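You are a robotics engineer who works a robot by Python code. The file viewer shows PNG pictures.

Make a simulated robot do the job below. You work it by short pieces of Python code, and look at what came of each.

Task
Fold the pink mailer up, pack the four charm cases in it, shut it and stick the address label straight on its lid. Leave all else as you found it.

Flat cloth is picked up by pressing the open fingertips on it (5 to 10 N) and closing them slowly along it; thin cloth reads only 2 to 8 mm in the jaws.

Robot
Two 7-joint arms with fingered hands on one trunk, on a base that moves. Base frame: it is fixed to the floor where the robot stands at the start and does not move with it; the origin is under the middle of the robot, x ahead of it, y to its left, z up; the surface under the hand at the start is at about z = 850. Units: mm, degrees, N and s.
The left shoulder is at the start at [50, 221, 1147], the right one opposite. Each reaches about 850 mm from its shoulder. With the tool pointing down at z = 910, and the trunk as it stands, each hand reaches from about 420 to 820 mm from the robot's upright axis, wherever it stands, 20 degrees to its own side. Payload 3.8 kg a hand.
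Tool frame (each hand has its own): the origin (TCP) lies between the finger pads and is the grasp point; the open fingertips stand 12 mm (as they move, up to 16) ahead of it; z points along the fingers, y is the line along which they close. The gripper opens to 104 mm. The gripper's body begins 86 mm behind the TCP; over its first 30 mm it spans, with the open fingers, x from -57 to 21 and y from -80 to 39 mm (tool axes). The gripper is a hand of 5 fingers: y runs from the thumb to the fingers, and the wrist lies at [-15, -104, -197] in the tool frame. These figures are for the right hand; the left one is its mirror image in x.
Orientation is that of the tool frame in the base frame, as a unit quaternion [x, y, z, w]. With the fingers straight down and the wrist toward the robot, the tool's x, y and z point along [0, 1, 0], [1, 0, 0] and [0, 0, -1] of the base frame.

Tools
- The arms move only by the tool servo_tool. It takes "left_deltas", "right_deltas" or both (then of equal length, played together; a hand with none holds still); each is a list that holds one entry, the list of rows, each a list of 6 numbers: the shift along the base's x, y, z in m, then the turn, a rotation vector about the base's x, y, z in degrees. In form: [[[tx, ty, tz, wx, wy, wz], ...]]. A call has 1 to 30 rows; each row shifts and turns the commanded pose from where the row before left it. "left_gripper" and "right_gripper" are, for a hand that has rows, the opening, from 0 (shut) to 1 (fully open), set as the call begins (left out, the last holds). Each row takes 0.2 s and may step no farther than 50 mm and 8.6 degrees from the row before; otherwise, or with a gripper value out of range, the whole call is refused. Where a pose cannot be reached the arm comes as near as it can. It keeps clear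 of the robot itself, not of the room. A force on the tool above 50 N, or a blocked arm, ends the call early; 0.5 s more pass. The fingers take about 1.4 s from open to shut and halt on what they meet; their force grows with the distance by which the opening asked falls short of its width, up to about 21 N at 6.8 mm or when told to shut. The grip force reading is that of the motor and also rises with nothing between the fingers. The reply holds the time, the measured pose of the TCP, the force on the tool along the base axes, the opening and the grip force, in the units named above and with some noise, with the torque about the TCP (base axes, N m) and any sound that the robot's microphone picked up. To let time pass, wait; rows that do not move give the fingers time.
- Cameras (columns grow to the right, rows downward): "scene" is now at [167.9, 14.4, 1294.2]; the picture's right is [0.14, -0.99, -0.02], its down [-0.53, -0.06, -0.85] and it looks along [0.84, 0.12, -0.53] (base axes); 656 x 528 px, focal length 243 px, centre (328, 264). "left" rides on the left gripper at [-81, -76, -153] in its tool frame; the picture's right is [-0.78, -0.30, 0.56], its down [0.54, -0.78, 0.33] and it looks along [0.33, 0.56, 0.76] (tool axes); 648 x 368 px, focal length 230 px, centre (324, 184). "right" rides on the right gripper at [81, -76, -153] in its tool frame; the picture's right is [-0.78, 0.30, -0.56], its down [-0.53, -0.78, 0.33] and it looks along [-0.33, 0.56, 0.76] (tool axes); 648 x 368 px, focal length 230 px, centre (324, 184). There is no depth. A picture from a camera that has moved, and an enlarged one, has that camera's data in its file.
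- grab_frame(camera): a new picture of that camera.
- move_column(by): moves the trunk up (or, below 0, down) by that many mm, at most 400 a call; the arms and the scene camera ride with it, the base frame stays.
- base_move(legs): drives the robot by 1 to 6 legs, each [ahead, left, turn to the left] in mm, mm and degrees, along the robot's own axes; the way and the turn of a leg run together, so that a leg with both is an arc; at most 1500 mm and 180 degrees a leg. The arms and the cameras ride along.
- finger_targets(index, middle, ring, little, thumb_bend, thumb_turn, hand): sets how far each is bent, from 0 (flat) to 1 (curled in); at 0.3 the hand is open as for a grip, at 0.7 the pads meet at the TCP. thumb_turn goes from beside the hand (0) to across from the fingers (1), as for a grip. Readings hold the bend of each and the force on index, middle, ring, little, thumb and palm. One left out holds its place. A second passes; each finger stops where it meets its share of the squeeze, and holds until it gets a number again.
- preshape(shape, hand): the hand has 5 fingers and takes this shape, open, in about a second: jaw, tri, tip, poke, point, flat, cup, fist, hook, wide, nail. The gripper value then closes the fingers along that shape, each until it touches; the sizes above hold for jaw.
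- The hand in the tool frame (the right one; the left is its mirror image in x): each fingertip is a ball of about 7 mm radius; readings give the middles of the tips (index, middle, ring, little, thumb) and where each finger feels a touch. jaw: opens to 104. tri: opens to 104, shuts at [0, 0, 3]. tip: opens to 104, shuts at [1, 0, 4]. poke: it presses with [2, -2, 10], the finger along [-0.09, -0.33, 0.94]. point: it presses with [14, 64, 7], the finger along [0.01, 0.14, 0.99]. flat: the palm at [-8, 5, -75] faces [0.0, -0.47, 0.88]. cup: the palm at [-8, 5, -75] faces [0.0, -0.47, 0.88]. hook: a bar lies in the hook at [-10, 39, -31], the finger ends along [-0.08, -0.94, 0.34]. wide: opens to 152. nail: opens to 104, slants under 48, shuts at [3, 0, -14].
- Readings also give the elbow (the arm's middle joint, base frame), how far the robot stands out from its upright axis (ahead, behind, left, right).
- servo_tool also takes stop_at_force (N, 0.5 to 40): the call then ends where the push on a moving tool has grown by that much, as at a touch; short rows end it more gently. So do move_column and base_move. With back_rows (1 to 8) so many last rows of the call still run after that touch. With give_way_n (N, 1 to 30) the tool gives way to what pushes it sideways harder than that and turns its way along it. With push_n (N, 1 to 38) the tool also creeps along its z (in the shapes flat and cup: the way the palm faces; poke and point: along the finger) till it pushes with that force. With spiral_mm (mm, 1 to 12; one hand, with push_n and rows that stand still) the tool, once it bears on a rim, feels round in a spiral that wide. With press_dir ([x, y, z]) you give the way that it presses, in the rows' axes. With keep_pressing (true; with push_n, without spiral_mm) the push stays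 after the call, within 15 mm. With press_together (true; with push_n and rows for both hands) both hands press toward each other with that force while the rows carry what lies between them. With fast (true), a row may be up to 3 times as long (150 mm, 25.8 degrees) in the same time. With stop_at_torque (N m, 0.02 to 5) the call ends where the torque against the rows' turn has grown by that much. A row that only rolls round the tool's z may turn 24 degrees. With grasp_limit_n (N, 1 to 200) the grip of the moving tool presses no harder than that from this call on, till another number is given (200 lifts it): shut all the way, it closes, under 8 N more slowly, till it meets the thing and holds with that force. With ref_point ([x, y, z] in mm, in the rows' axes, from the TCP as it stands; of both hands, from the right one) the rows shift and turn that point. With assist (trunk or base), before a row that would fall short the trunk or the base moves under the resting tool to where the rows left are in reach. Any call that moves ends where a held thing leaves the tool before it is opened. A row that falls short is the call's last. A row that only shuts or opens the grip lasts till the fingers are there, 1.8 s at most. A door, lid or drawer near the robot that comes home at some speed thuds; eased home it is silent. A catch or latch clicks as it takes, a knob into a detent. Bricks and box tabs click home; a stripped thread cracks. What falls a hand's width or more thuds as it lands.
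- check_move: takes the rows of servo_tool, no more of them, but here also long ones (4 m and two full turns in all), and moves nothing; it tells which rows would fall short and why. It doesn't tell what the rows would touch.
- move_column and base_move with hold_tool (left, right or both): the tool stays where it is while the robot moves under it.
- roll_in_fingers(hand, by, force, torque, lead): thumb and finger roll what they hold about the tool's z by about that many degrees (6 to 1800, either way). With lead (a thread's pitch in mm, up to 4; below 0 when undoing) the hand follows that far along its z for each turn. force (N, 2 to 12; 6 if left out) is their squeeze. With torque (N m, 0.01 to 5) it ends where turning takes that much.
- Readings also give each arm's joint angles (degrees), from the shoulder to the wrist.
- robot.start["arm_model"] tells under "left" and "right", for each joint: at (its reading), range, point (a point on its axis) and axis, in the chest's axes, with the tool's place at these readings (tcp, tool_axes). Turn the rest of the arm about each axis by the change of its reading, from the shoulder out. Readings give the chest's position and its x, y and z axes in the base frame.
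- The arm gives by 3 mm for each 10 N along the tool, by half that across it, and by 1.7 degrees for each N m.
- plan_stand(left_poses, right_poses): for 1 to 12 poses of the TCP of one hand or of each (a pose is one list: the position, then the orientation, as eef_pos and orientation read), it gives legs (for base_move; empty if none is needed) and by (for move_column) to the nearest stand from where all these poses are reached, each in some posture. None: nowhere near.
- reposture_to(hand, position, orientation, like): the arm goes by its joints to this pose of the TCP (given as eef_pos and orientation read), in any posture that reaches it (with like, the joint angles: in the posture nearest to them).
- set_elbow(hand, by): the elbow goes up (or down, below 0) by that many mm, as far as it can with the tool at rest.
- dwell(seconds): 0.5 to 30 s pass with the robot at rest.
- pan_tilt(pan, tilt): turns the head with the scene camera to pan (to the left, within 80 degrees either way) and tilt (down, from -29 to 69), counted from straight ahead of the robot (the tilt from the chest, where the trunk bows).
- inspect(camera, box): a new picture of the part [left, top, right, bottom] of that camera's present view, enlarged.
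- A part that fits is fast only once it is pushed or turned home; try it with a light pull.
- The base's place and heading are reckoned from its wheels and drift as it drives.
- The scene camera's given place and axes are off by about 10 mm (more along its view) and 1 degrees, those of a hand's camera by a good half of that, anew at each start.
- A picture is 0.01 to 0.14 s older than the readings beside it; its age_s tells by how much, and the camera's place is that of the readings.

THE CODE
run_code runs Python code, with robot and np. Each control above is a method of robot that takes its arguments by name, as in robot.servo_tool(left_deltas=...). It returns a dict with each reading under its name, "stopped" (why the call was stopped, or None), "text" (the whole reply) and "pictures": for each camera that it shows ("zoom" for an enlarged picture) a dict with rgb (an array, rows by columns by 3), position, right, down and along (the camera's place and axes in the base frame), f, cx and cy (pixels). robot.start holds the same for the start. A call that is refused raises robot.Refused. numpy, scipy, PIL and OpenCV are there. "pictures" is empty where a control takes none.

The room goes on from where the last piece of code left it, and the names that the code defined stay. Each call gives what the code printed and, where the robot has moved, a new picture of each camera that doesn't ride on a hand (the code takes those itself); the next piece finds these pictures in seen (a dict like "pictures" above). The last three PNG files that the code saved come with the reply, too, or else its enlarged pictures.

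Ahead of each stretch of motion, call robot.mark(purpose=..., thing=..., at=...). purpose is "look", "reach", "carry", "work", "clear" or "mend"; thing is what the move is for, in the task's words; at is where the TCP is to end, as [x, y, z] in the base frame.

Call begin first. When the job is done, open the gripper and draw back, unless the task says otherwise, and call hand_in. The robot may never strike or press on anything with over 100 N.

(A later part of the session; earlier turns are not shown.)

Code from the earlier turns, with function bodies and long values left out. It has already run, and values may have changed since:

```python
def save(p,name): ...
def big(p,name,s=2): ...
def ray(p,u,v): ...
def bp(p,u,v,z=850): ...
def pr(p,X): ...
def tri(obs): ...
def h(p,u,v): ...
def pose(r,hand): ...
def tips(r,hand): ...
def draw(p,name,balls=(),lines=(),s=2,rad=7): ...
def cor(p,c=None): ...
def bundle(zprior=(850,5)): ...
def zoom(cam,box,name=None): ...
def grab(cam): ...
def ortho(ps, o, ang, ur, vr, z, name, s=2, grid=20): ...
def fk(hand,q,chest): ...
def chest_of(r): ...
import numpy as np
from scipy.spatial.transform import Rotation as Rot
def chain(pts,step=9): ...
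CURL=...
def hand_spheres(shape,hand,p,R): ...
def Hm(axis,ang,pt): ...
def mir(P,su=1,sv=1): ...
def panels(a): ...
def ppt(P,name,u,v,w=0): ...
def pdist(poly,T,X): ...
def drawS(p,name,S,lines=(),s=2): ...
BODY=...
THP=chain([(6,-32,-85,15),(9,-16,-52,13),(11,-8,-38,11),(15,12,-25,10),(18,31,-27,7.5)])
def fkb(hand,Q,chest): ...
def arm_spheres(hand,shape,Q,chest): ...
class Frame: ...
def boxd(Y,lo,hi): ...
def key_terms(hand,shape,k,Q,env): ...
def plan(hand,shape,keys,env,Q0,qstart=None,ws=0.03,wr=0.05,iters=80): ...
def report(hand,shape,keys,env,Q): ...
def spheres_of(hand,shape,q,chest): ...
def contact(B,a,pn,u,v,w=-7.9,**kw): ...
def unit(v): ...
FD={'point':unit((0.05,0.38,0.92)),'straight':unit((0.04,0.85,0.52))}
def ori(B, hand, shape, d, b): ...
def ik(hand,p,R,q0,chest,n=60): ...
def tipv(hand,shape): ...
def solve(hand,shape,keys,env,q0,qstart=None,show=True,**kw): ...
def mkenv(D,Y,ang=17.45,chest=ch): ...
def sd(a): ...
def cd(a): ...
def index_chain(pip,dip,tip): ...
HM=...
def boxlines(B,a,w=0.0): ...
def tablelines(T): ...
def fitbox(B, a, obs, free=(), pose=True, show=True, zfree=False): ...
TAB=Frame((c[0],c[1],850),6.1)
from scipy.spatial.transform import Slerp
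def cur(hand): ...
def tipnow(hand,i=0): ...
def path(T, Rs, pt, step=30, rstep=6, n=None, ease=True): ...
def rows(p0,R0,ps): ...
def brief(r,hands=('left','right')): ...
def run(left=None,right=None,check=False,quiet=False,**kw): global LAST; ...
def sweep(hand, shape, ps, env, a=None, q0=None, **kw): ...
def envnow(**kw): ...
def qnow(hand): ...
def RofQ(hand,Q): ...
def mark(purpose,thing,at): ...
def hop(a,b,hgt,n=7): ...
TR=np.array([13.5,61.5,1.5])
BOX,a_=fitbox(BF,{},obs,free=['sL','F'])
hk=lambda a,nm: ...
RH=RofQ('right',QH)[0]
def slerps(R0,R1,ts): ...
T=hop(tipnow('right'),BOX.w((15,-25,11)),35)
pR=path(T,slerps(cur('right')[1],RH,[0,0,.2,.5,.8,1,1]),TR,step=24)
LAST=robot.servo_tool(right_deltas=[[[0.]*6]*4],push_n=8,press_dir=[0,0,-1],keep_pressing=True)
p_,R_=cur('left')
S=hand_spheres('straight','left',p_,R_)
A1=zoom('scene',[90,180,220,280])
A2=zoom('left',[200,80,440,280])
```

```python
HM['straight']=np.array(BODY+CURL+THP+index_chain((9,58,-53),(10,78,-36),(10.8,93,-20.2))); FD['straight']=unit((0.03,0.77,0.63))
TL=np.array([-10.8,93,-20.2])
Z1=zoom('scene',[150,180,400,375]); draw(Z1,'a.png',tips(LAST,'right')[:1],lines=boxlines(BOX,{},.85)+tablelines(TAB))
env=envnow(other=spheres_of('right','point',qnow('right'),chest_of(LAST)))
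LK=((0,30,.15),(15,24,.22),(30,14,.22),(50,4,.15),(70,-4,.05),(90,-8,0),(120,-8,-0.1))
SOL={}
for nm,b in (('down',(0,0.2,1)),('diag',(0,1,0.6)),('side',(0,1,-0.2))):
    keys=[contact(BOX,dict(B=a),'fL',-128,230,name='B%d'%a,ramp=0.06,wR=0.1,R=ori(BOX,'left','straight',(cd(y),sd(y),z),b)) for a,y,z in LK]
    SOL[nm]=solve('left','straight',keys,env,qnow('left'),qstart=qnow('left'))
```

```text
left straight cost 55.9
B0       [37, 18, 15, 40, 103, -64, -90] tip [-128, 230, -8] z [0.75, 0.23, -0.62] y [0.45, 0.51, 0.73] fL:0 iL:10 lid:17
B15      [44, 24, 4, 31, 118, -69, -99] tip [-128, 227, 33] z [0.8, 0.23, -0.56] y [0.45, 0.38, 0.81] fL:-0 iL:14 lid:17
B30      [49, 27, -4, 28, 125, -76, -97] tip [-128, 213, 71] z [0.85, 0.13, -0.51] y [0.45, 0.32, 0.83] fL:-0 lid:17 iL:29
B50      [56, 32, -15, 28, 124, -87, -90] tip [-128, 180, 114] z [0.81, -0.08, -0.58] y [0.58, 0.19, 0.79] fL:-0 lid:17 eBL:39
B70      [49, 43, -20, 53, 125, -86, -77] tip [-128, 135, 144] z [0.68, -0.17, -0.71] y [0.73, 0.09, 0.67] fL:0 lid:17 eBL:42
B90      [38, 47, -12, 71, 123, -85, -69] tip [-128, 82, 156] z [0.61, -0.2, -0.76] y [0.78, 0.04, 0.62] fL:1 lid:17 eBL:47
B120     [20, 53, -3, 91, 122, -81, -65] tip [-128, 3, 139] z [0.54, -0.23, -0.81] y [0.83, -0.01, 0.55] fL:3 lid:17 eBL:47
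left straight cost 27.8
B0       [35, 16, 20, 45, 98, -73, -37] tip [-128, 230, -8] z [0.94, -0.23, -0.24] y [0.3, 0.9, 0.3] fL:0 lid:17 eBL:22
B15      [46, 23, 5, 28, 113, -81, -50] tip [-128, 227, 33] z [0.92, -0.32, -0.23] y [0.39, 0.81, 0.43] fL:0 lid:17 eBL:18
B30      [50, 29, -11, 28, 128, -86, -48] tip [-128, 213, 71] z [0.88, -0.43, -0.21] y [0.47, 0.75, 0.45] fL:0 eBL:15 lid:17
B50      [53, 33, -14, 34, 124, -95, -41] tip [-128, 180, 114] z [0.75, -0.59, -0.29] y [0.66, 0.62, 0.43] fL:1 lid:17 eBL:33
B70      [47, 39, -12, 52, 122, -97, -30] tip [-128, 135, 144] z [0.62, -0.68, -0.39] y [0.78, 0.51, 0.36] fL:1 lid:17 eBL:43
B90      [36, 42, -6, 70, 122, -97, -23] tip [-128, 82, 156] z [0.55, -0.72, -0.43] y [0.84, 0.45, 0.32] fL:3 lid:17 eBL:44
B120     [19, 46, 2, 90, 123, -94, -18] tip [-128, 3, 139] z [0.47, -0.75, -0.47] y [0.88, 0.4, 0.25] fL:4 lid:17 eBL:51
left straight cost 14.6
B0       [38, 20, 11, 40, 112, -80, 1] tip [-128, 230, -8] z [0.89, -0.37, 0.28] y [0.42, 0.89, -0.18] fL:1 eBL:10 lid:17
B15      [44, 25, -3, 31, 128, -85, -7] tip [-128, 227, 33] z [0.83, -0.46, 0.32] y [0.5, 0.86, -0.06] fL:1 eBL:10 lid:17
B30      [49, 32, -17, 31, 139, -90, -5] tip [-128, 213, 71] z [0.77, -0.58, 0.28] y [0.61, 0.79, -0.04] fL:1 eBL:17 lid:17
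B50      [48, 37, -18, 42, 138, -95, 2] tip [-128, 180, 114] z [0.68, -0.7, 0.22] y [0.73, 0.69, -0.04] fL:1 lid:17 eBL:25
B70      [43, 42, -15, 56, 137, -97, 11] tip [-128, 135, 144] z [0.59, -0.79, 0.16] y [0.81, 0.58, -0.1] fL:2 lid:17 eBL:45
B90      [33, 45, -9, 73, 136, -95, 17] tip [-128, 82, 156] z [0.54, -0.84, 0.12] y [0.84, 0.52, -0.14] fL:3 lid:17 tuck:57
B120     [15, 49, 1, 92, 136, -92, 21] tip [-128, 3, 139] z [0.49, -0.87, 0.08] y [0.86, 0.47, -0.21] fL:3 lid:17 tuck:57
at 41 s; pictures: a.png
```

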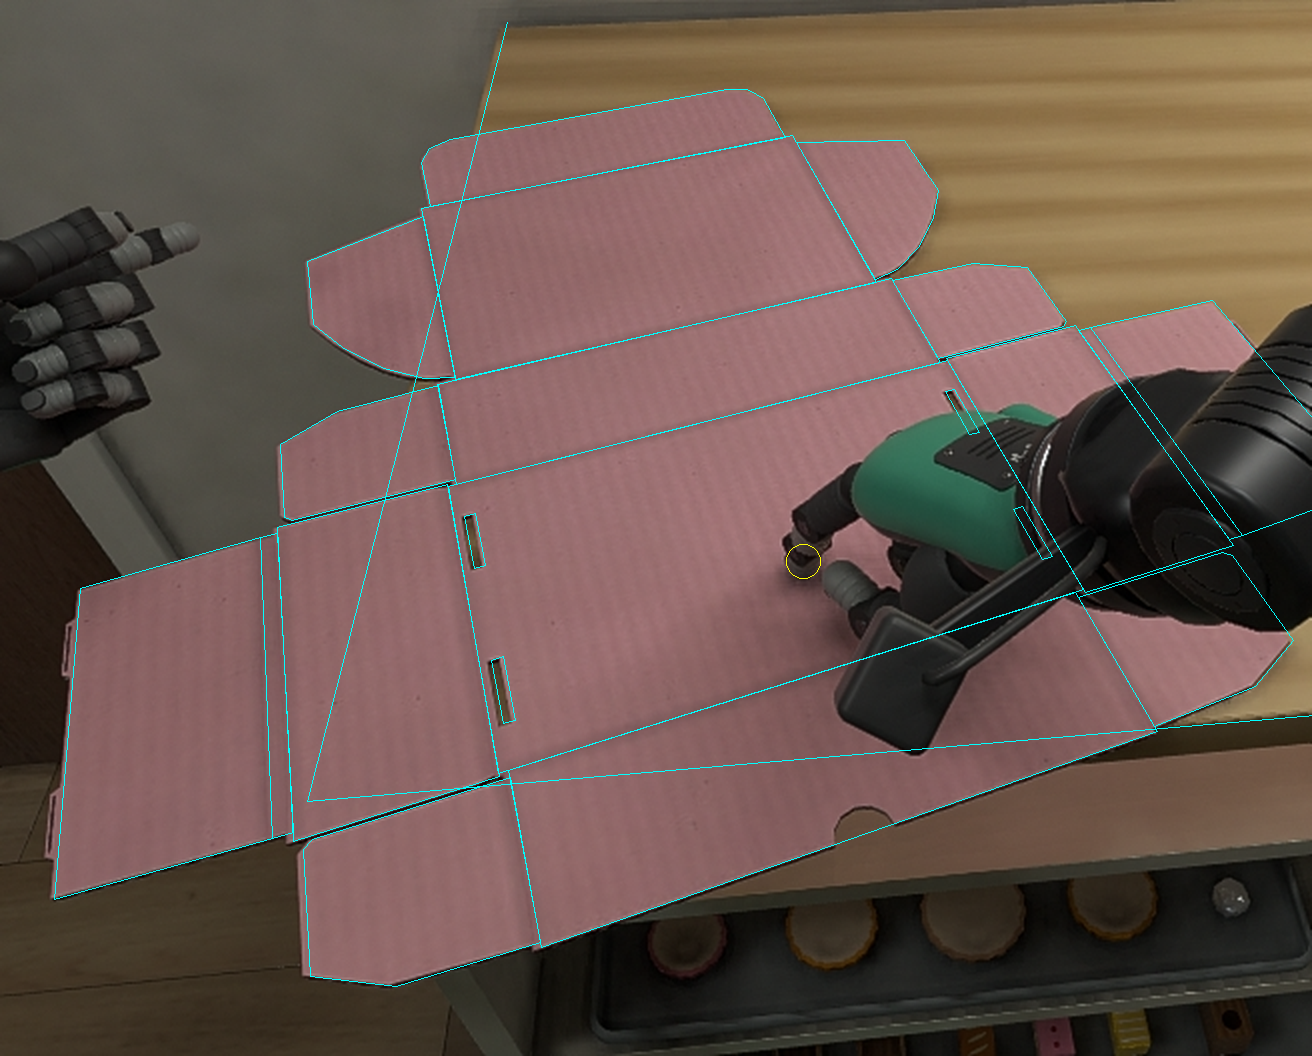

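```python
RL=RofQ('left',SOL['diag']); sR=Slerp([a for a,_,_ in LK],Rot.from_matrix(RL))
def lidpt(a,u=-128,v=230,w=-7.9): return BOX.w(ppt(panels(dict(B=a)),'fL',u,v,w))
T=[tipnow('left'),BOX.w((-196,222,15)),BOX.w((-186,222,-11)),BOX.w((-162,226,-15)),BOX.w((-130,230,-14))]
Rs=slerps(cur('left')[1],RL[0],[0,0.6,0.95,1,1])
p1=path(T,Rs,TL,step=[16,14,12,12])
An=[0,5,10,15,22,30,38,45]
p2=path([T[-1]]+[lidpt(a) for a in An],[RL[0]]+[sR(a).as_matrix() for a in An],TL,step=11)
sweep('left','straight',p1,env,{},touch=('fL',)); run(p1+p2,check=True)
mark('reach','pink mailer',p1[-1][0]); run(p1)
mark('work','pink mailer',p2[-1][0]); run(p2)
print(LAST['left_fingertips'][0],LAST.get('left_mean force'))
Z1=zoom('scene',[120,120,420,375]); draw(Z1,'a.png',tips(LAST,'left')[:1],lines=boxlines(BOX,dict(B=45),.85))
Z3=grab('left'); draw(Z3,'b.png',tips(LAST,'left')[:1],lines=boxlines(BOX,dict(B=45),0))
```

```text
left sweep 17 [('-ikerr', (-0.0, 16)), ('fL', (6.3, 16)), ('lid', (21.2, 16)), ('eBL', (26.5, 8)), ('table', (26.6, 16)), ('iL', (33.1, 7))] q end [35, 29, -13, 42, 135, -63, -45]
rows 31 max step {'left': (np.float64(16.4), np.float64(5.6))}
['every row is in reach']
t 44.5 stopped None [('right_touch', [[14.3, 63.7, 4.6], None, None, None, None])]
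  left tip(box) [-129.2  230.7  -13.9] F [-0.8, -0.8, -0.3] ff [0.1, 0.1, 0.0, 0.0, 0.0, 0.0] w 48.2 q [37, 14, 24, 42, 94, -76, -39]
  right tip(box) [ 13.4 -23.7   6.4] F [-0.2, -1.2, 8.0] ff [8.0, 0.0, 0.1, 0.0, 0.0, 0.0] w 0.0 q [33, 21, -40, 118, 28, -80, 14]
  extra: ['right_still pressing with: 8', 'right_touch: [[14.3, 63.7, 4.6], -, -, -, -]', "left joints allow a turn about the tool's z of: [10.0, -120.0]"]
t 47.8 stopped None [('left_touch', [[-16.5, 98.6, -25.0], None, None, None, None]), ('right_touch', [[12.2, 66.0, 4.9], None, None, None, None])]
  left tip(box) [-132.9  197.5  109.8] F [0.9, 0.2, -0.9] ff [2.1, 0.1, 0.0, 0.1, 0.0, 0.0] w 52.8 q [53, 23, 19, 31, 93, -101, -40]
  right tip(box) [ 11.4 -25.3   9.3] F [-0.3, 0.2, 7.8] ff [8.1, 0.0, 0.0, 0.0, 0.1, 0.0] w 96.0 q [33, 21, -40, 118, 28, -80, 14]
  extra: ['left_touch: [[-16.5, 98.6, -25.0], -, -, -, -]', 'right_still pressing with: 8', 'right_touch: [[12.2, 66.0, 4.9], -, -, -, -]', "left joints allow a turn about the tool's z of: [0.0, -130.0]"]
[-12.2, 98.1, -27.0] None
at 48 s; pictures: scene, a.png, b.png
```

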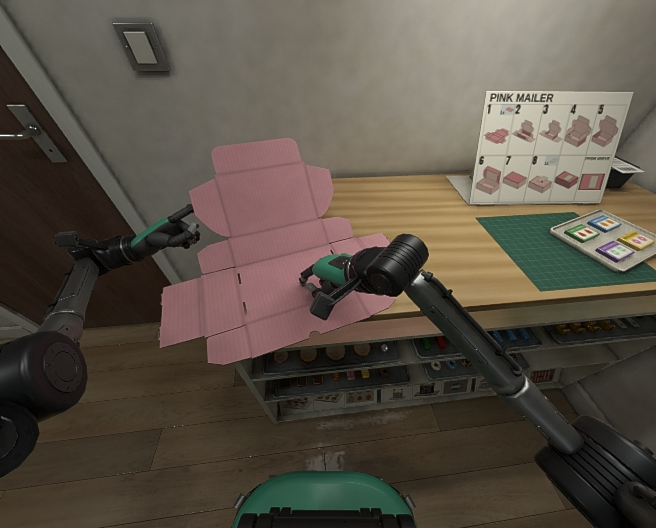

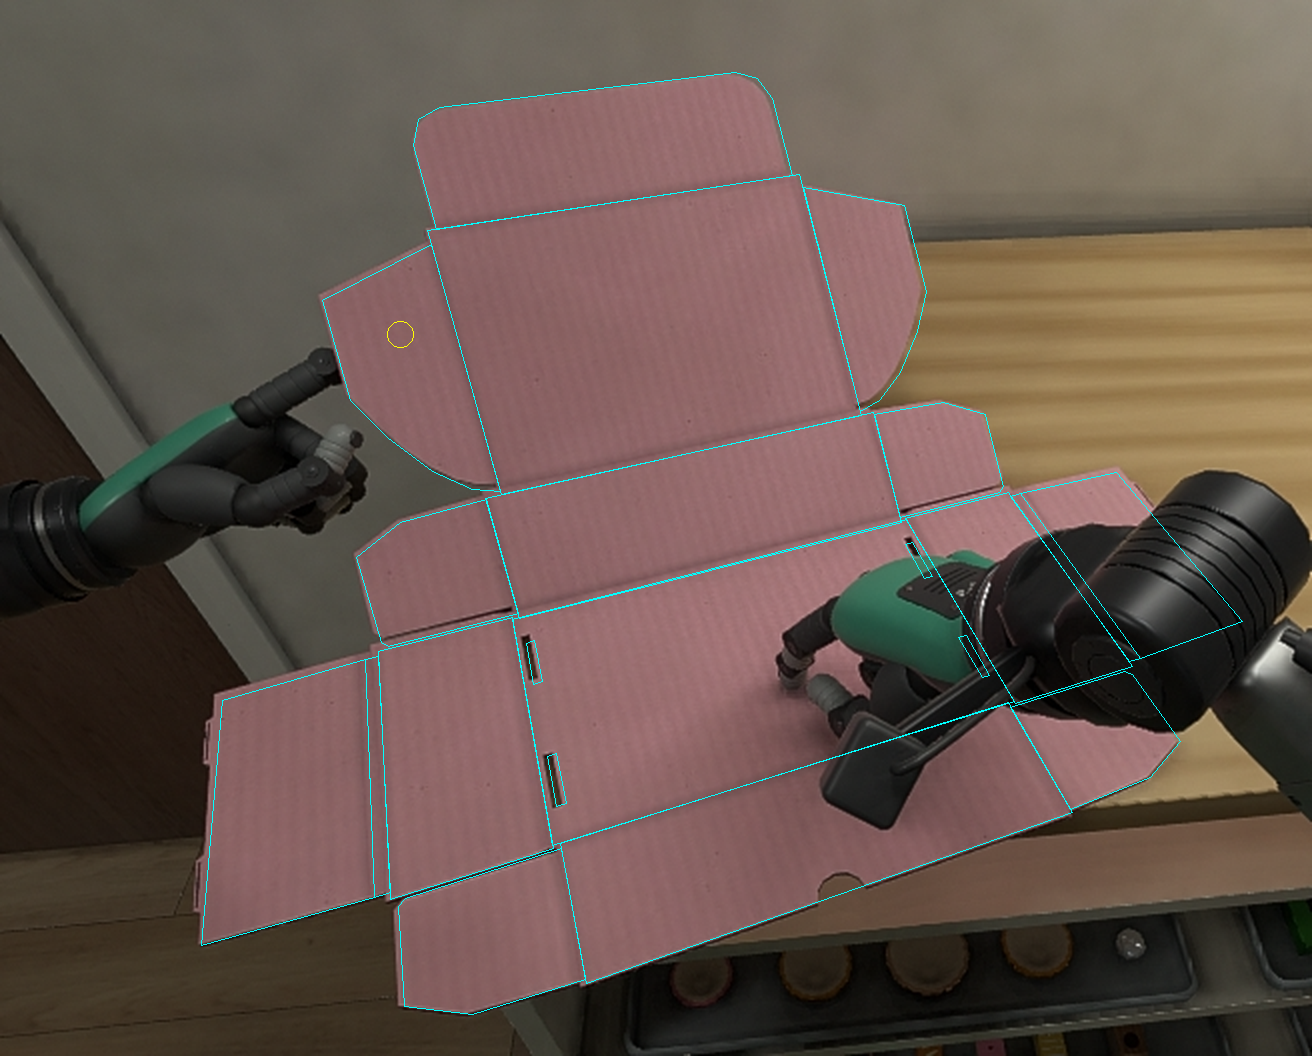

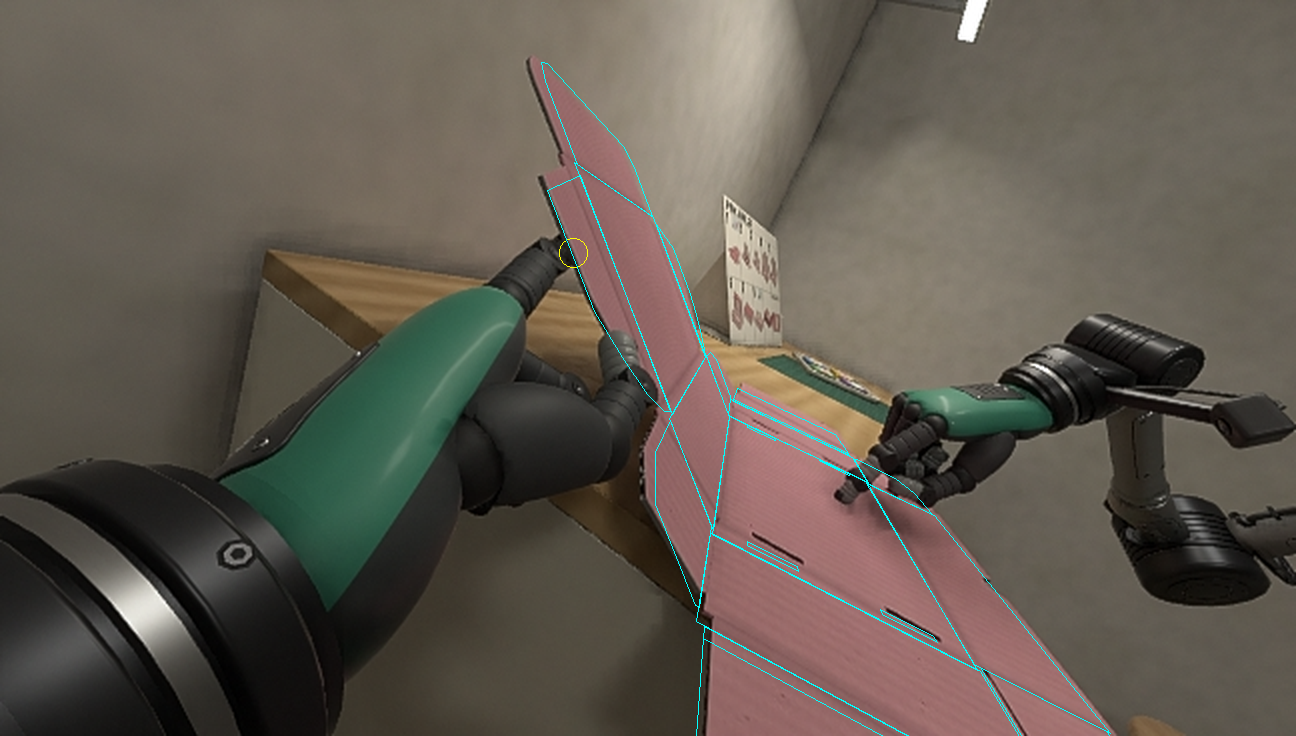

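```python
LAST=robot.servo_tool(right_deltas=[[[0.]*6]*3],push_n=12,press_dir=[0,0,-1],keep_pressing=True); brief(LAST); print(LAST['left_fingertips'][0],LAST['left_bend'],LAST['right_fingertips'][0])
TL=np.array(LAST['left_fingertips'][0])
An=[52,60,70,80,90,100,108]
p3=path([tipnow('left')]+[lidpt(a) for a in An],[cur('left')[1]]+[sR(a).as_matrix() for a in An],TL,step=12)
run(p3,check=True)
mark('work','pink mailer',p3[-1][0]); run(p3)
print(LAST['left_fingertips'][0])
Z1=zoom('scene',[120,100,420,375]); draw(Z1,'a.png',tips(LAST,'left')[:1],lines=boxlines(BOX,dict(B=108),.85))
Z3=grab('left'); draw(Z3,'b.png',tips(LAST,'left')[:1],lines=boxlines(BOX,dict(B=108),0))
```

```text
t 48.6 stopped None [('left_touch', [[-16.5, 97.3, -25.3], None, None, None, None]), ('right_touch', [[12.3, 65.2, 5.1], None, None, None, None])]
  left tip(box) [-132.9  197.1  109.5] F [1.1, 0.2, -1.7] ff [2.0, 0.1, 0.1, 0.0, 0.0, 0.0] w 52.7 q [53, 23, 19, 31, 93, -101, -40]
  right tip(box) [ 12.3 -24.4   7.7] F [-1.9, -2.2, 11.0] ff [10.3, 0.0, 0.0, 0.0, 0.0, 0.1] w 0.1 q [33, 21, -40, 118, 28, -80, 14]
  extra: ['left_mean force: [1.04, 0.22, -2.17]', 'left_touch: [[-16.5, 97.3, -25.3], -, -, -, -]', 'right_mean force: [-0.81, -1.35, 9.45]', 'right_still pressing with: 12', 'right_touch: [[12.3, 65.2, 5.1], -, -, -, -]', "right joints allow a turn about the tool's z of: [80.0, -200.0]"]
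[-12.2, 98.1, -27.0] [0.0, 1.0, 1.0, 1.0, 0.98, 0.87] [14.2, 62.3, 0.0]
rows 17 max step {'left': (np.float64(11.2), np.float64(2.2))}
['every row is in reach']
t 52.4 stopped None [('left_touch', [[-14.1, 97.6, -22.4], None, None, None, None]), ('right_touch', [[13.6, 66.1, 4.8], None, None, None, None])]
  left tip(box) [-126.4   31.9  153.7] F [1.0, 1.2, 0.4] ff [1.3, 0.0, 0.0, 0.1, 0.1, 0.0] w 53.9 q [24, 35, 9, 85, 113, -102, -15]
  right tip(box) [ 13.5 -26.    7.3] F [-1.3, -2.8, 12.3] ff [11.9, 0.0, 0.1, 0.1, 0.0, 0.1] w 0.1 q [33, 21, -40, 118, 28, -79, 14]
  extra: ['left_touch: [[-14.1, 97.6, -22.4], -, -, -, -]', 'right_still pressing with: 12', 'right_touch: [[13.6, 66.1, 4.8], -, -, -, -]', "left joints allow a turn about the tool's z of: [50.0, -180.0]"]
[-12.7, 97.9, -28.1]
at 52 s; pictures: scene, a.png, b.png
```

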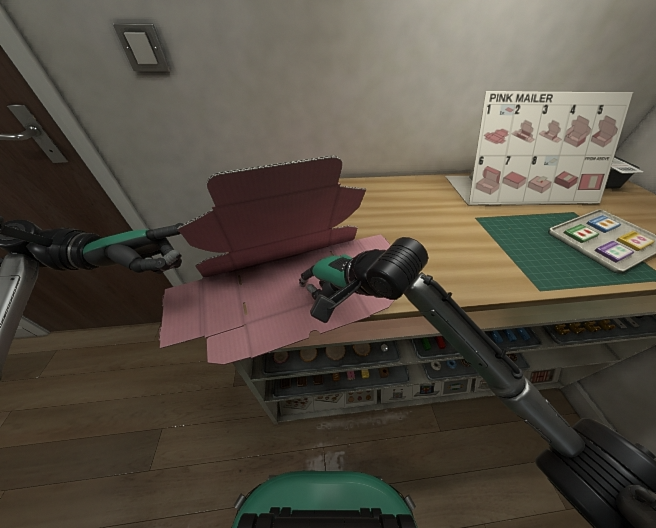

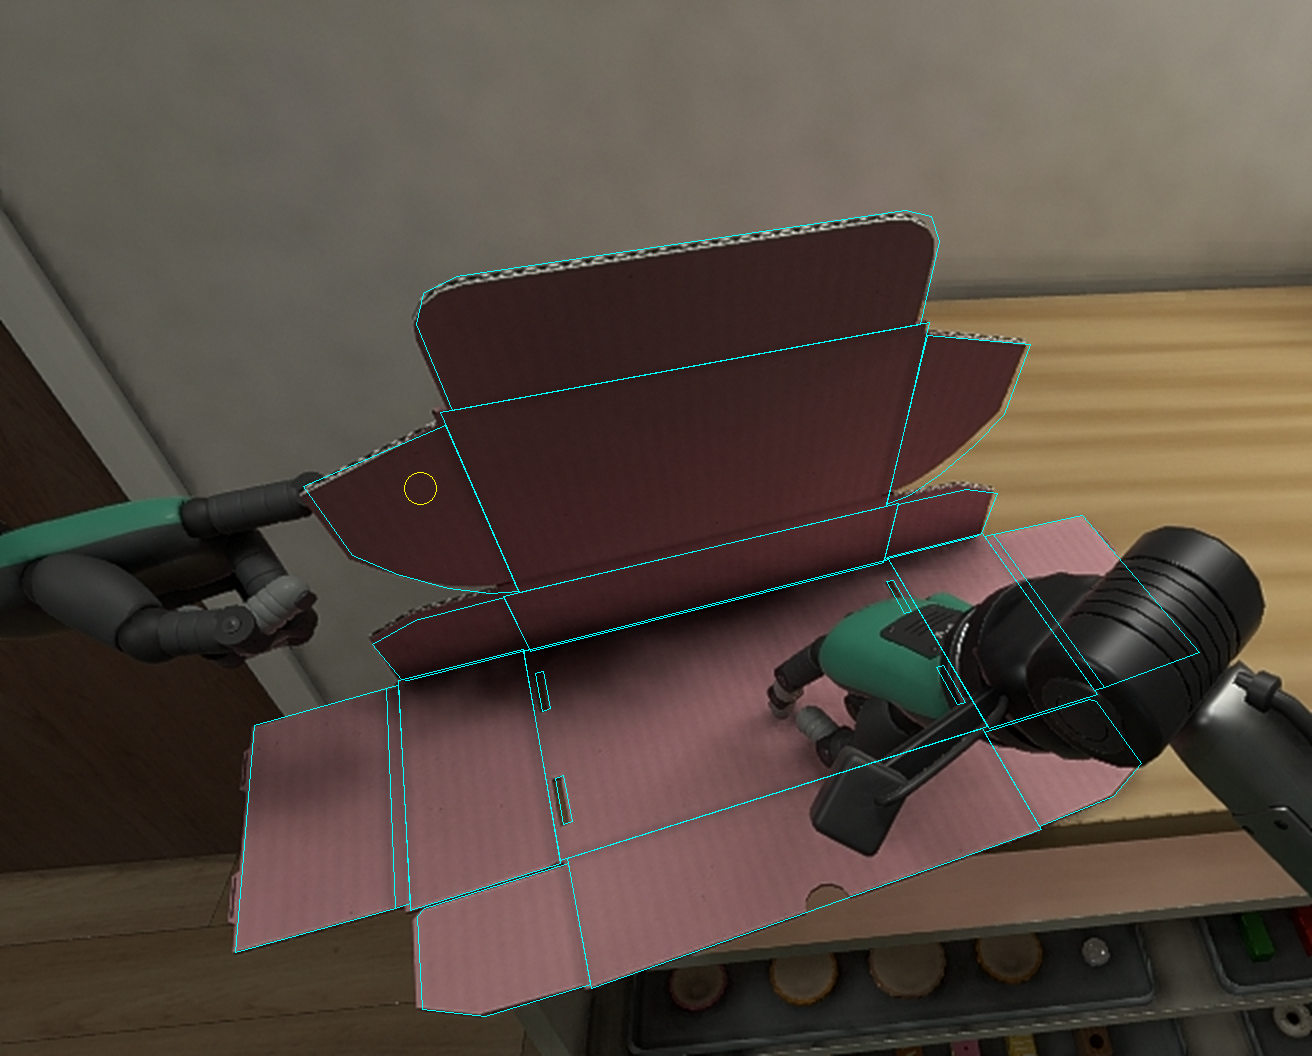

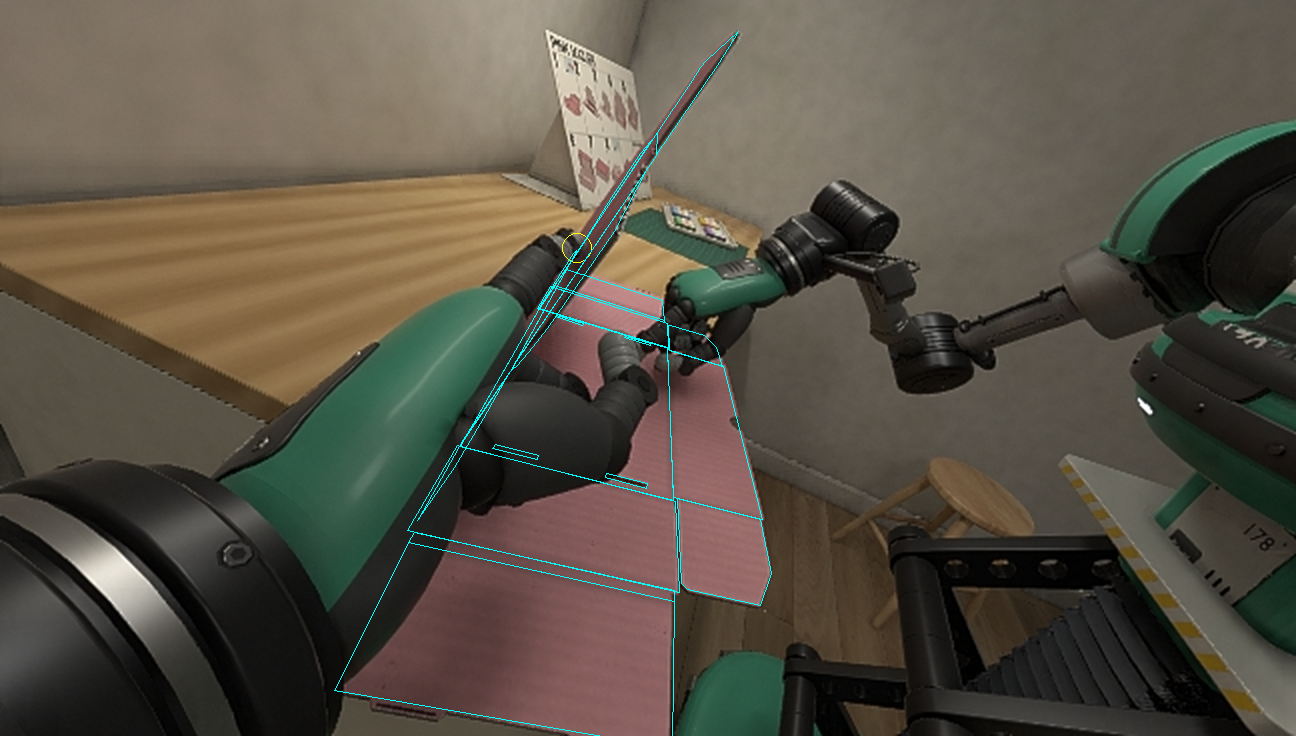

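```python
obs=[(Z1,1030,345,'fR',164,260,.85),(Z1,372,637,'eBL',-182,126,.85),(Z1,996,489,'eBR',182,126,.85),(Z1,928,326,'lid',104.5,287.5,.85),(Z1,436,414,'lid',-104.5,287.5,.85),(Z3,738,34,'tuck',-88,349,0),(Z1,302,492,'fL',-164,260,.85)]
_=fitbox(BOX,dict(B=105,lid=3),obs,free=['B','lid','fL'],pose=False)
An=[102,95,88,82]
p4=path([tipnow('left')]+[lidpt(a) for a in An],[cur('left')[1]]+[sR(a).as_matrix() for a in An],TL,step=12)
mark('clear','pink mailer',p4[-1][0]); run(p4)
Z1=zoom('scene',[120,100,420,375]); draw(Z1,'a.png',tips(LAST,'left')[:1],lines=boxlines(BOX,dict(B=90),.85))
Z3=grab('left'); draw(Z3,'b.png',tips(LAST,'left')[:1],lines=boxlines(BOX,dict(B=90),0))
```

```text
box [432.4 570.7 850.9] 21.53 {'B': 104.3, 'lid': 5.3, 'fL': 3.4} res [1.2 0.8 0.1 1.6 1.8 1.2 1.1]
t 54.5 stopped None [('left_touch', [[-22.7, 103.3, -37.6], None, None, None, None]), ('right_touch', [[13.5, 66.2, 5.5], None, None, None, None])]
  left tip(box) [-131.5  114.2  164.7] F [-0.6, -0.2, -1.0] ff [0.5, 0.0, 0.0, 0.0, 0.0, 0.0] w 61.5 q [38, 33, 4, 65, 111, -103, -22]
  right tip(box) [ 13.3 -25.7   7.4] F [-0.2, -1.3, 12.5] ff [11.4, 0.0, 0.0, 0.0, 0.0, 0.1] w 96.3 q [33, 21, -40, 118, 28, -79, 14]
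  extra: ['left_touch: [[-22.7, 103.3, -37.6], -, -, -, -]', 'right_still pressing with: 12', 'right_touch: [[13.5, 66.2, 5.5], -, -, -, -]', "left joints allow a turn about the tool's z of: [30.0, -150.0]"]
at 55 s; pictures: scene, a.png, b.png
```

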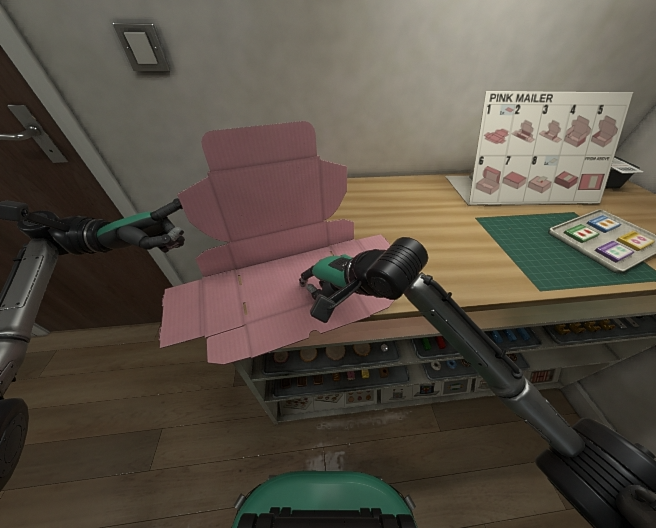

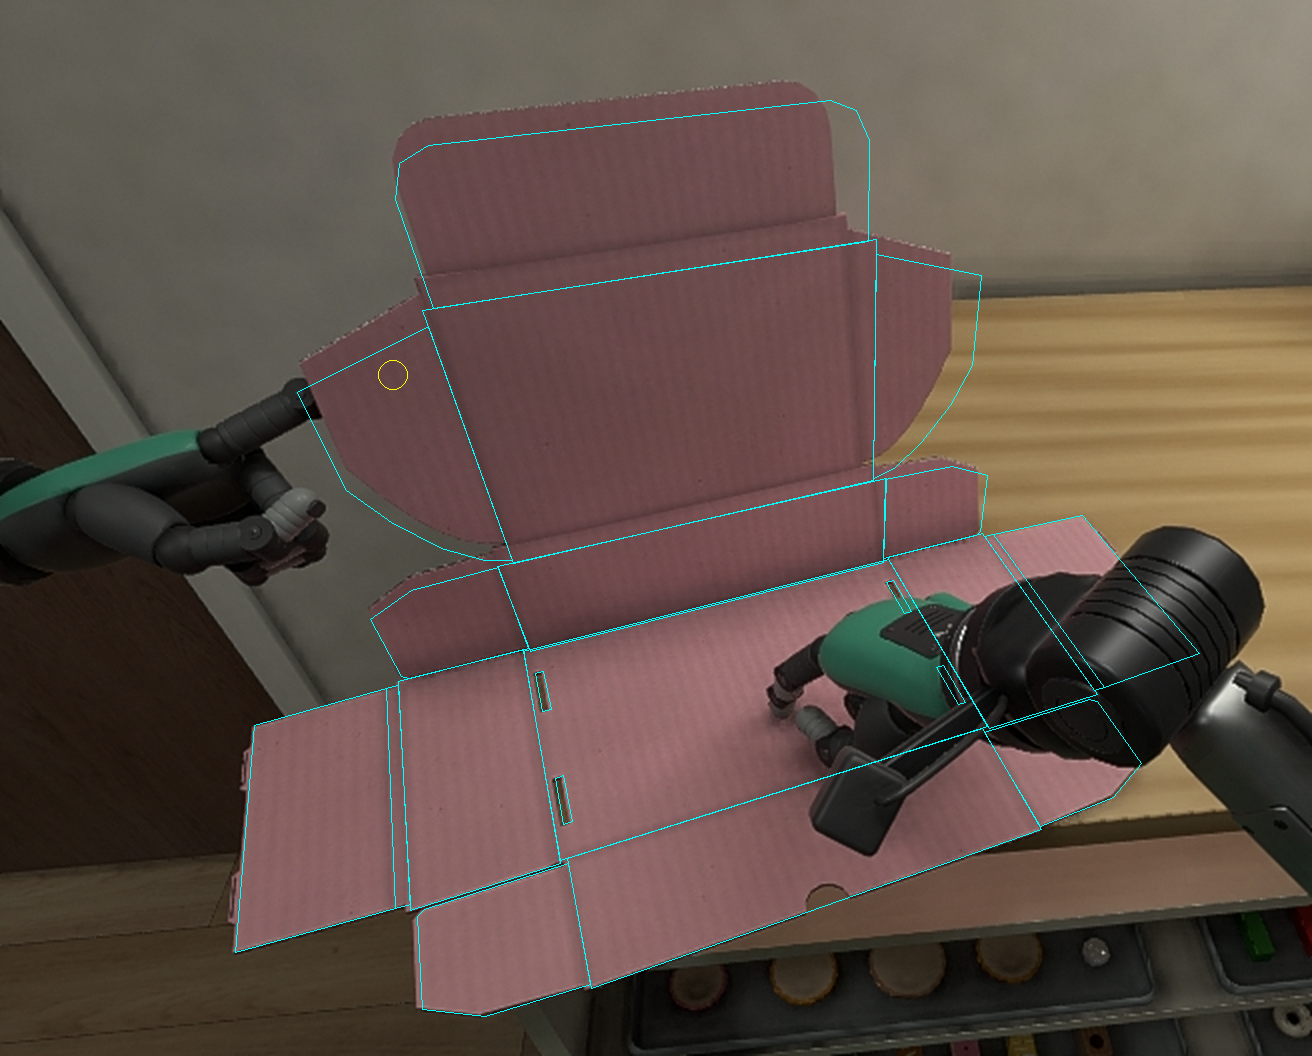

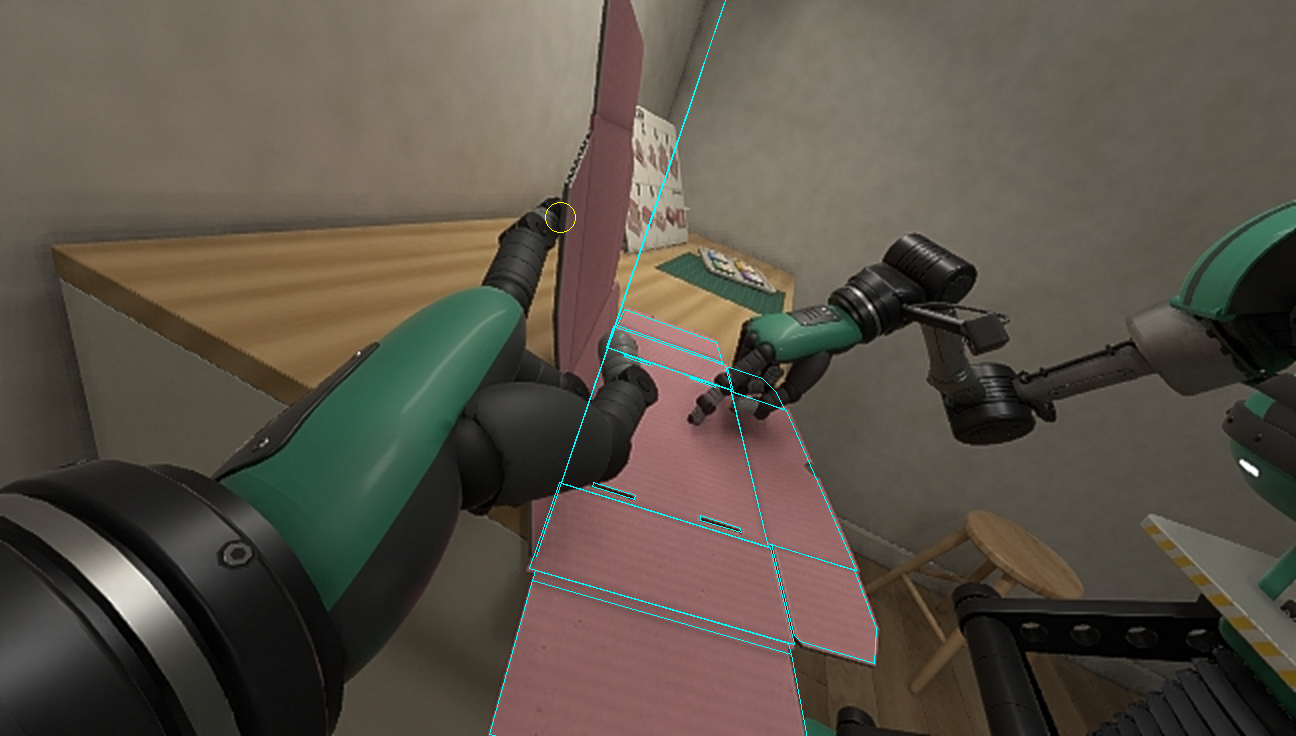

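```python
print(LAST['text'])
obs=[(Z1,951,256,'fR',164,260,.85),(Z1,369,610,'eBL',-182,126,.85),(Z1,977,465,'eBR',182,126,.85),(Z1,846,215,'lid',104.5,287.5,.85),(Z1,415,280,'lid',-104.5,287.5,.85),(Z1,300,363,'fL',-164,260,.85)]
_=fitbox(BOX,dict(B=80,lid=0),obs,free=['B','lid','fL'],pose=False)
A1=zoom('scene',[100,170,220,270]); draw(A1,'a.png',tips(LAST,'left'))
```

```text
t: 54.5
left_eef_pos: [403.0, 767.4, 947.2]
left_orientation: [0.79, 0.285, -0.409, 0.356]
left_contact_force: [-0.6, -0.2, -1.0]
left_torque: [0.03, 0.06, 0.06]
left_width: 61.5
left_grasp_force: 0.5
left_shape: fingers
left_bend: [0.0, 1.0, 1.0, 1.0, 0.98, 0.87]
left_finger forces: [0.5, 0.0, 0.0, 0.0, 0.0, 0.0]
left_fingertips: [[-19.3, 106.3, -41.0], [9.8, -6.9, -56.7], [25.4, -10.0, -62.3], [36.8, -10.1, -67.8], [-17.9, 31.3, -27.0]]
left_touch: [[-22.7, 103.3, -37.6], -, -, -, -]
left_joint angles: [38.2, 33.1, 4.4, 64.7, 110.6, -103.0, -22.3]
left_elbow: [112.7, 878.7, 948.0]
right_eef_pos: [373.1, 499.5, 853.8]
right_orientation: [0.438, 0.898, 0.035, 0.005]
right_contact_force: [-0.2, -1.3, 12.5]
right_still pressing with: 12
right_torque: [0.6, -0.51, 0.01]
right_width: 96.3
right_grasp_force: 0.0
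right_shape: point
right_bend: [0.29, 1.0, 1.0, 1.0, 0.99, 0.87]
right_finger forces: [11.4, 0.0, 0.0, 0.0, 0.0, 0.1]
right_fingertips: [[14.2, 62.3, 0.0], [-11.0, -7.0, -58.3], [-25.0, -9.2, -63.0], [-36.9, -9.5, -67.9], [17.0, 31.5, -27.0]]
right_touch: [[13.5, 66.2, 5.5], -, -, -, -]
right_joint angles: [32.7, 21.4, -39.9, 117.8, 27.8, -79.3, 14.0]
right_elbow: [101.7, 188.5, 907.4]
left joints allow a turn about the tool's z of: [30.0, -150.0]
trunk travel left (down, up): [-225.0, 232.0]
robot x, y, heading: [-85.5, 496.6, -0.0]
stands out: [587.0, 348.0, 536.0, 377.0]
chest position: [-75.7, 496.5, 1151.6]
chest axes: [[0.9901, -0.0019, -0.1401], [0.0019, 1.0, 0.0002], [0.1401, -0.0005, 0.9901]]
head pan, tilt: [0.1, 38.0]
box [432.4 570.7 850.9] 21.53 {'B': 75.7, 'lid': 4.7, 'fL': 5.6} res [1.7 2.5 0.9 1.  2.7 1.6]
at 55 s; pictures: a.png
```

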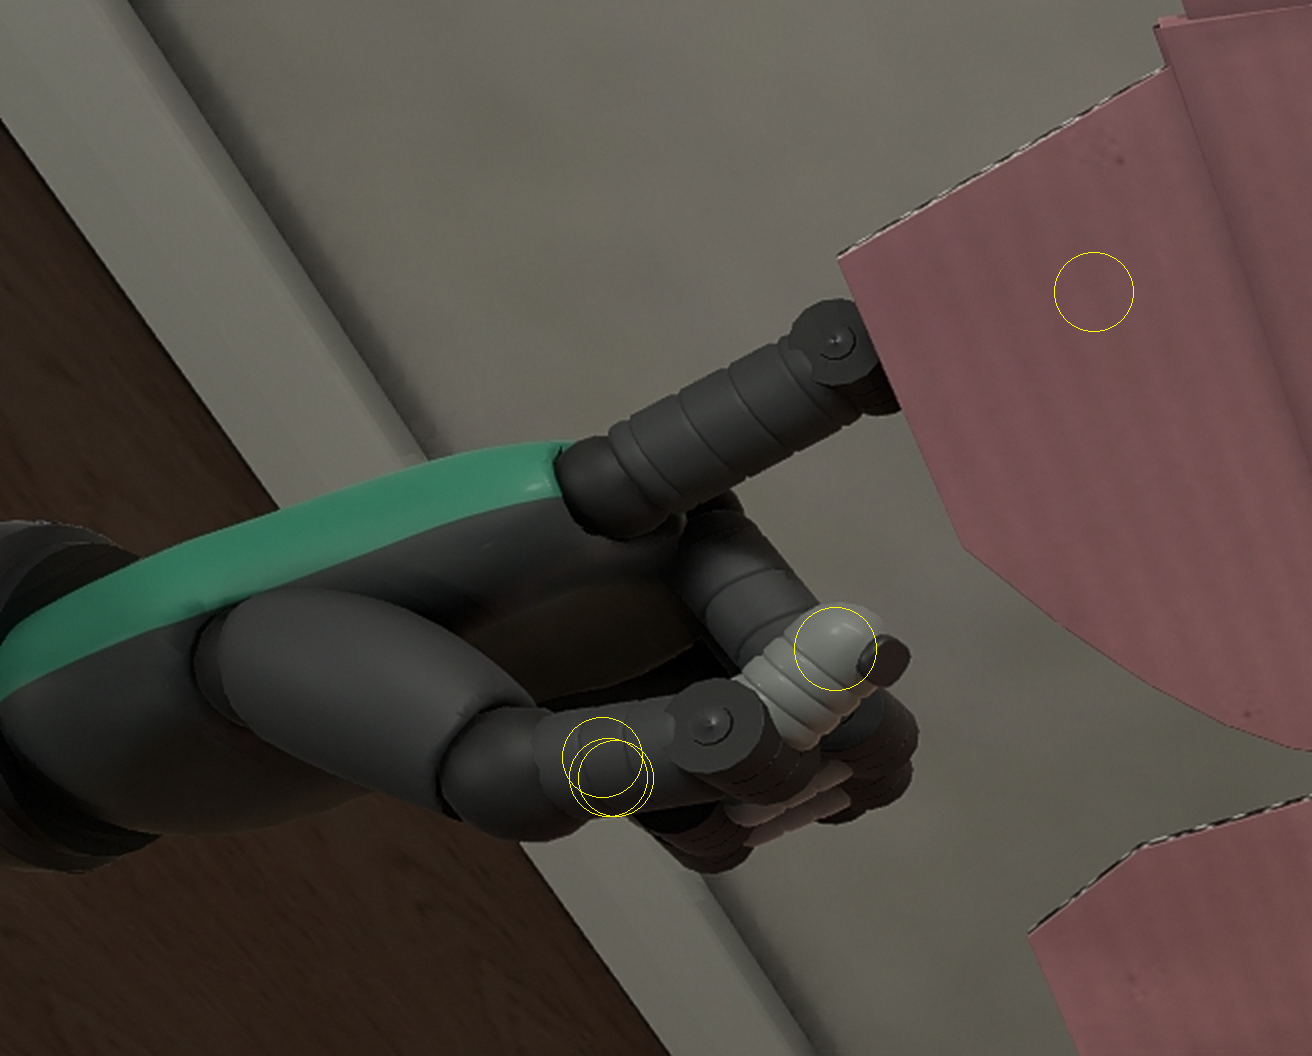

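```python
env=envnow()
for b in (115,120,125,130,135,140):
    _,_,clr,_=key_terms('right','point',dict(P=panels(dict(B=b,lid=5)),touch=('base',)),qnow('right')[None],env); print(b,{k:round(v) for k,v in clr.items() if v<40})
for (u,v) in ((13,-25),(70,-50),(105,-55)):
  for b in (135,145):
    k=contact(BOX,dict(B=b,lid=5),'base',u,v,7.5,name='B%d'%b,R=cur('right')[1],wR=0.05,margin=8)
    Q=solve('right','point',[k],env,qnow('right'))
```

```text
115 {'base': 10, 'F': 17, 'table': 12}
120 {'base': 10, 'F': 17, 'table': 12}
125 {'base': 10, 'F': 17, 'lid': 36, 'fR': 40, 'table': 12}
130 {'base': 10, 'F': 17, 'lid': 23, 'tuck': 21, 'fR': 28, 'table': 12}
135 {'base': 10, 'F': 17, 'lid': 9, 'tuck': -2, 'fR': 16, 'table': 12}
140 {'base': 10, 'F': 17, 'lid': -5, 'tuck': -25, 'fR': 4, 'table': 12}
right point cost 0.1
B135     [46, 35, -56, 120, 33, -66, 30] tip [13, -25, 7] z [-0.06, 0.12, -0.99] y [-0.28, 0.95, 0.13] tuck:8 lid:12 base:12
right point cost 1916.1
B145     [54, 27, -49, 100, 63, -80, 9] tip [13, -25, 8] z [-0.15, -0.24, -0.96] y [-0.47, 0.87, -0.15] lid:-14 fR:-2 tuck:6
right point cost 0.0
B135     [40, 42, -46, 122, 42, -69, 21] tip [70, -50, 7] z [-0.04, 0.06, -1.0] y [-0.28, 0.96, 0.07] base:13 table:14 F:16
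right point cost 0.6
B145     [38, 51, -52, 125, 37, -50, 30] tip [70, -50, 7] z [-0.14, 0.21, -0.97] y [-0.23, 0.94, 0.24] fR:8 base:11 F:11
right point cost 0.0
B135     [33, 42, -35, 122, 44, -70, 12] tip [105, -55, 8] z [-0.04, 0.06, -1.0] y [-0.28, 0.96, 0.07] sR:5 F:13 base:13
right point cost 0.4
B145     [25, 46, -34, 126, 38, -58, 20] tip [105, -55, 7] z [-0.1, 0.18, -0.98] y [-0.2, 0.96, 0.2] sR:5 fR:8 F:11
at 55 s; pictures: none, as the robot has not moved
```

```python
def set_straight(hand='left'):
    global TL
    t=np.array(LAST[hand+'_fingertips'][0],float); TL=t.copy() if hand=='left' else TL
    if hand=='left': t[0]*=-1
    m=np.array([8,24,-76.]); HM['straight']=np.array(BODY+CURL+THP+index_chain(m+(t-m)*0.48+[0,0.5,-1.5],m+(t-m)*0.77+[0,0.3,-1],t)); FD['straight']=unit(t-m)
set_straight()
env=envnow(other=spheres_of('right','point',qnow('right'),chest_of(LAST)))
AB=(78,90,105,120,131)
keys=[contact(BOX,dict(B=a,lid=5,fL=4),'fL',-128,230,name='B%d'%a,ramp=0.06,wR=0.05,R=cur('left')[1]) for a in AB]
Q=solve('left','straight',keys,env,qnow('left'),qstart=qnow('left')); sR=Slerp(AB,Rot.from_matrix(RofQ('left',Q)))
def lidpt(a,u=-128,v=230,w=-7.9): return BOX.w(ppt(panels(dict(B=a,lid=5,fL=4)),'fL',u,v,w))
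An=[84,92,100,110,120,126,131]
p3=path([tipnow('left')]+[lidpt(a) for a in An],[cur('left')[1]]+[sR(a).as_matrix() for a in An],TL,step=14)
run(p3,check=True)
mark('work','pink mailer',p3[-1][0]); run(p3)
print(LAST['left_fingertips'][0])
Z1=zoom('scene',[120,100,420,375]); draw(Z1,'a.png',tips(LAST,'left')[:1],lines=boxlines(BOX,dict(B=131,lid=5),0))
Z3=grab('left'); draw(Z3,'b.png',tips(LAST,'left')[:1],lines=boxlines(BOX,dict(B=131,lid=5),0))
```

```text
left straight cost 4.2
B78      [40, 44, -12, 66, 121, -96, -30] tip [-128, 105, 153] z [0.52, -0.68, -0.51] y [0.86, 0.42, 0.3] fL:0 lid:17 eBL:31
B90      [34, 46, -9, 73, 123, -96, -26] tip [-128, 73, 156] z [0.48, -0.72, -0.5] y [0.88, 0.39, 0.29] fL:0 lid:17 eBL:33
B105     [24, 48, -4, 84, 123, -95, -24] tip [-128, 32, 151] z [0.45, -0.73, -0.51] y [0.9, 0.36, 0.26] fL:1 lid:17 eBL:41
B120     [16, 49, -1, 91, 124, -94, -24] tip [-128, -5, 135] z [0.41, -0.76, -0.51] y [0.91, 0.34, 0.24] fL:1 lid:17 eBL:48
B131     [10, 51, 0, 95, 125, -92, -24] tip [-128, -30, 117] z [0.39, -0.77, -0.5] y [0.92, 0.33, 0.21] fL:0 lid:17 iL:37
rows 13 max step {'left': (np.float64(12.8), np.float64(3.0))}
['every row is in reach']
t 58.5 stopped None [('left_touch', [[-25.2, 95.6, -35.1], None, None, None, None]), ('right_touch', [[14.7, 65.7, 5.3], None, None, None, None])]
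  left tip(box) [-135.8  -37.4  123.4] F [1.1, 0.2, 1.1] ff [0.9, 0.0, 0.0, 0.0, 0.1, 0.1] w 53.4 q [11, 40, 8, 95, 116, -100, -19]
  right tip(box) [ 13.4 -26.    7.3] F [-0.8, -1.7, 11.2] ff [11.5, 0.1, 0.0, 0.1, 0.0, 0.1] w 0.3 q [33, 21, -40, 118, 28, -79, 14]
  extra: ['left_touch: [[-25.2, 95.6, -35.1], -, -, -, -]', 'right_still pressing with: 12', 'right_touch: [[14.7, 65.7, 5.3], -, -, -, -]', "left joints allow a turn about the tool's z of: [60.0, -200.0]"]
[-27.2, 96.8, -40.0]
at 58 s; pictures: scene, a.png, b.png
```

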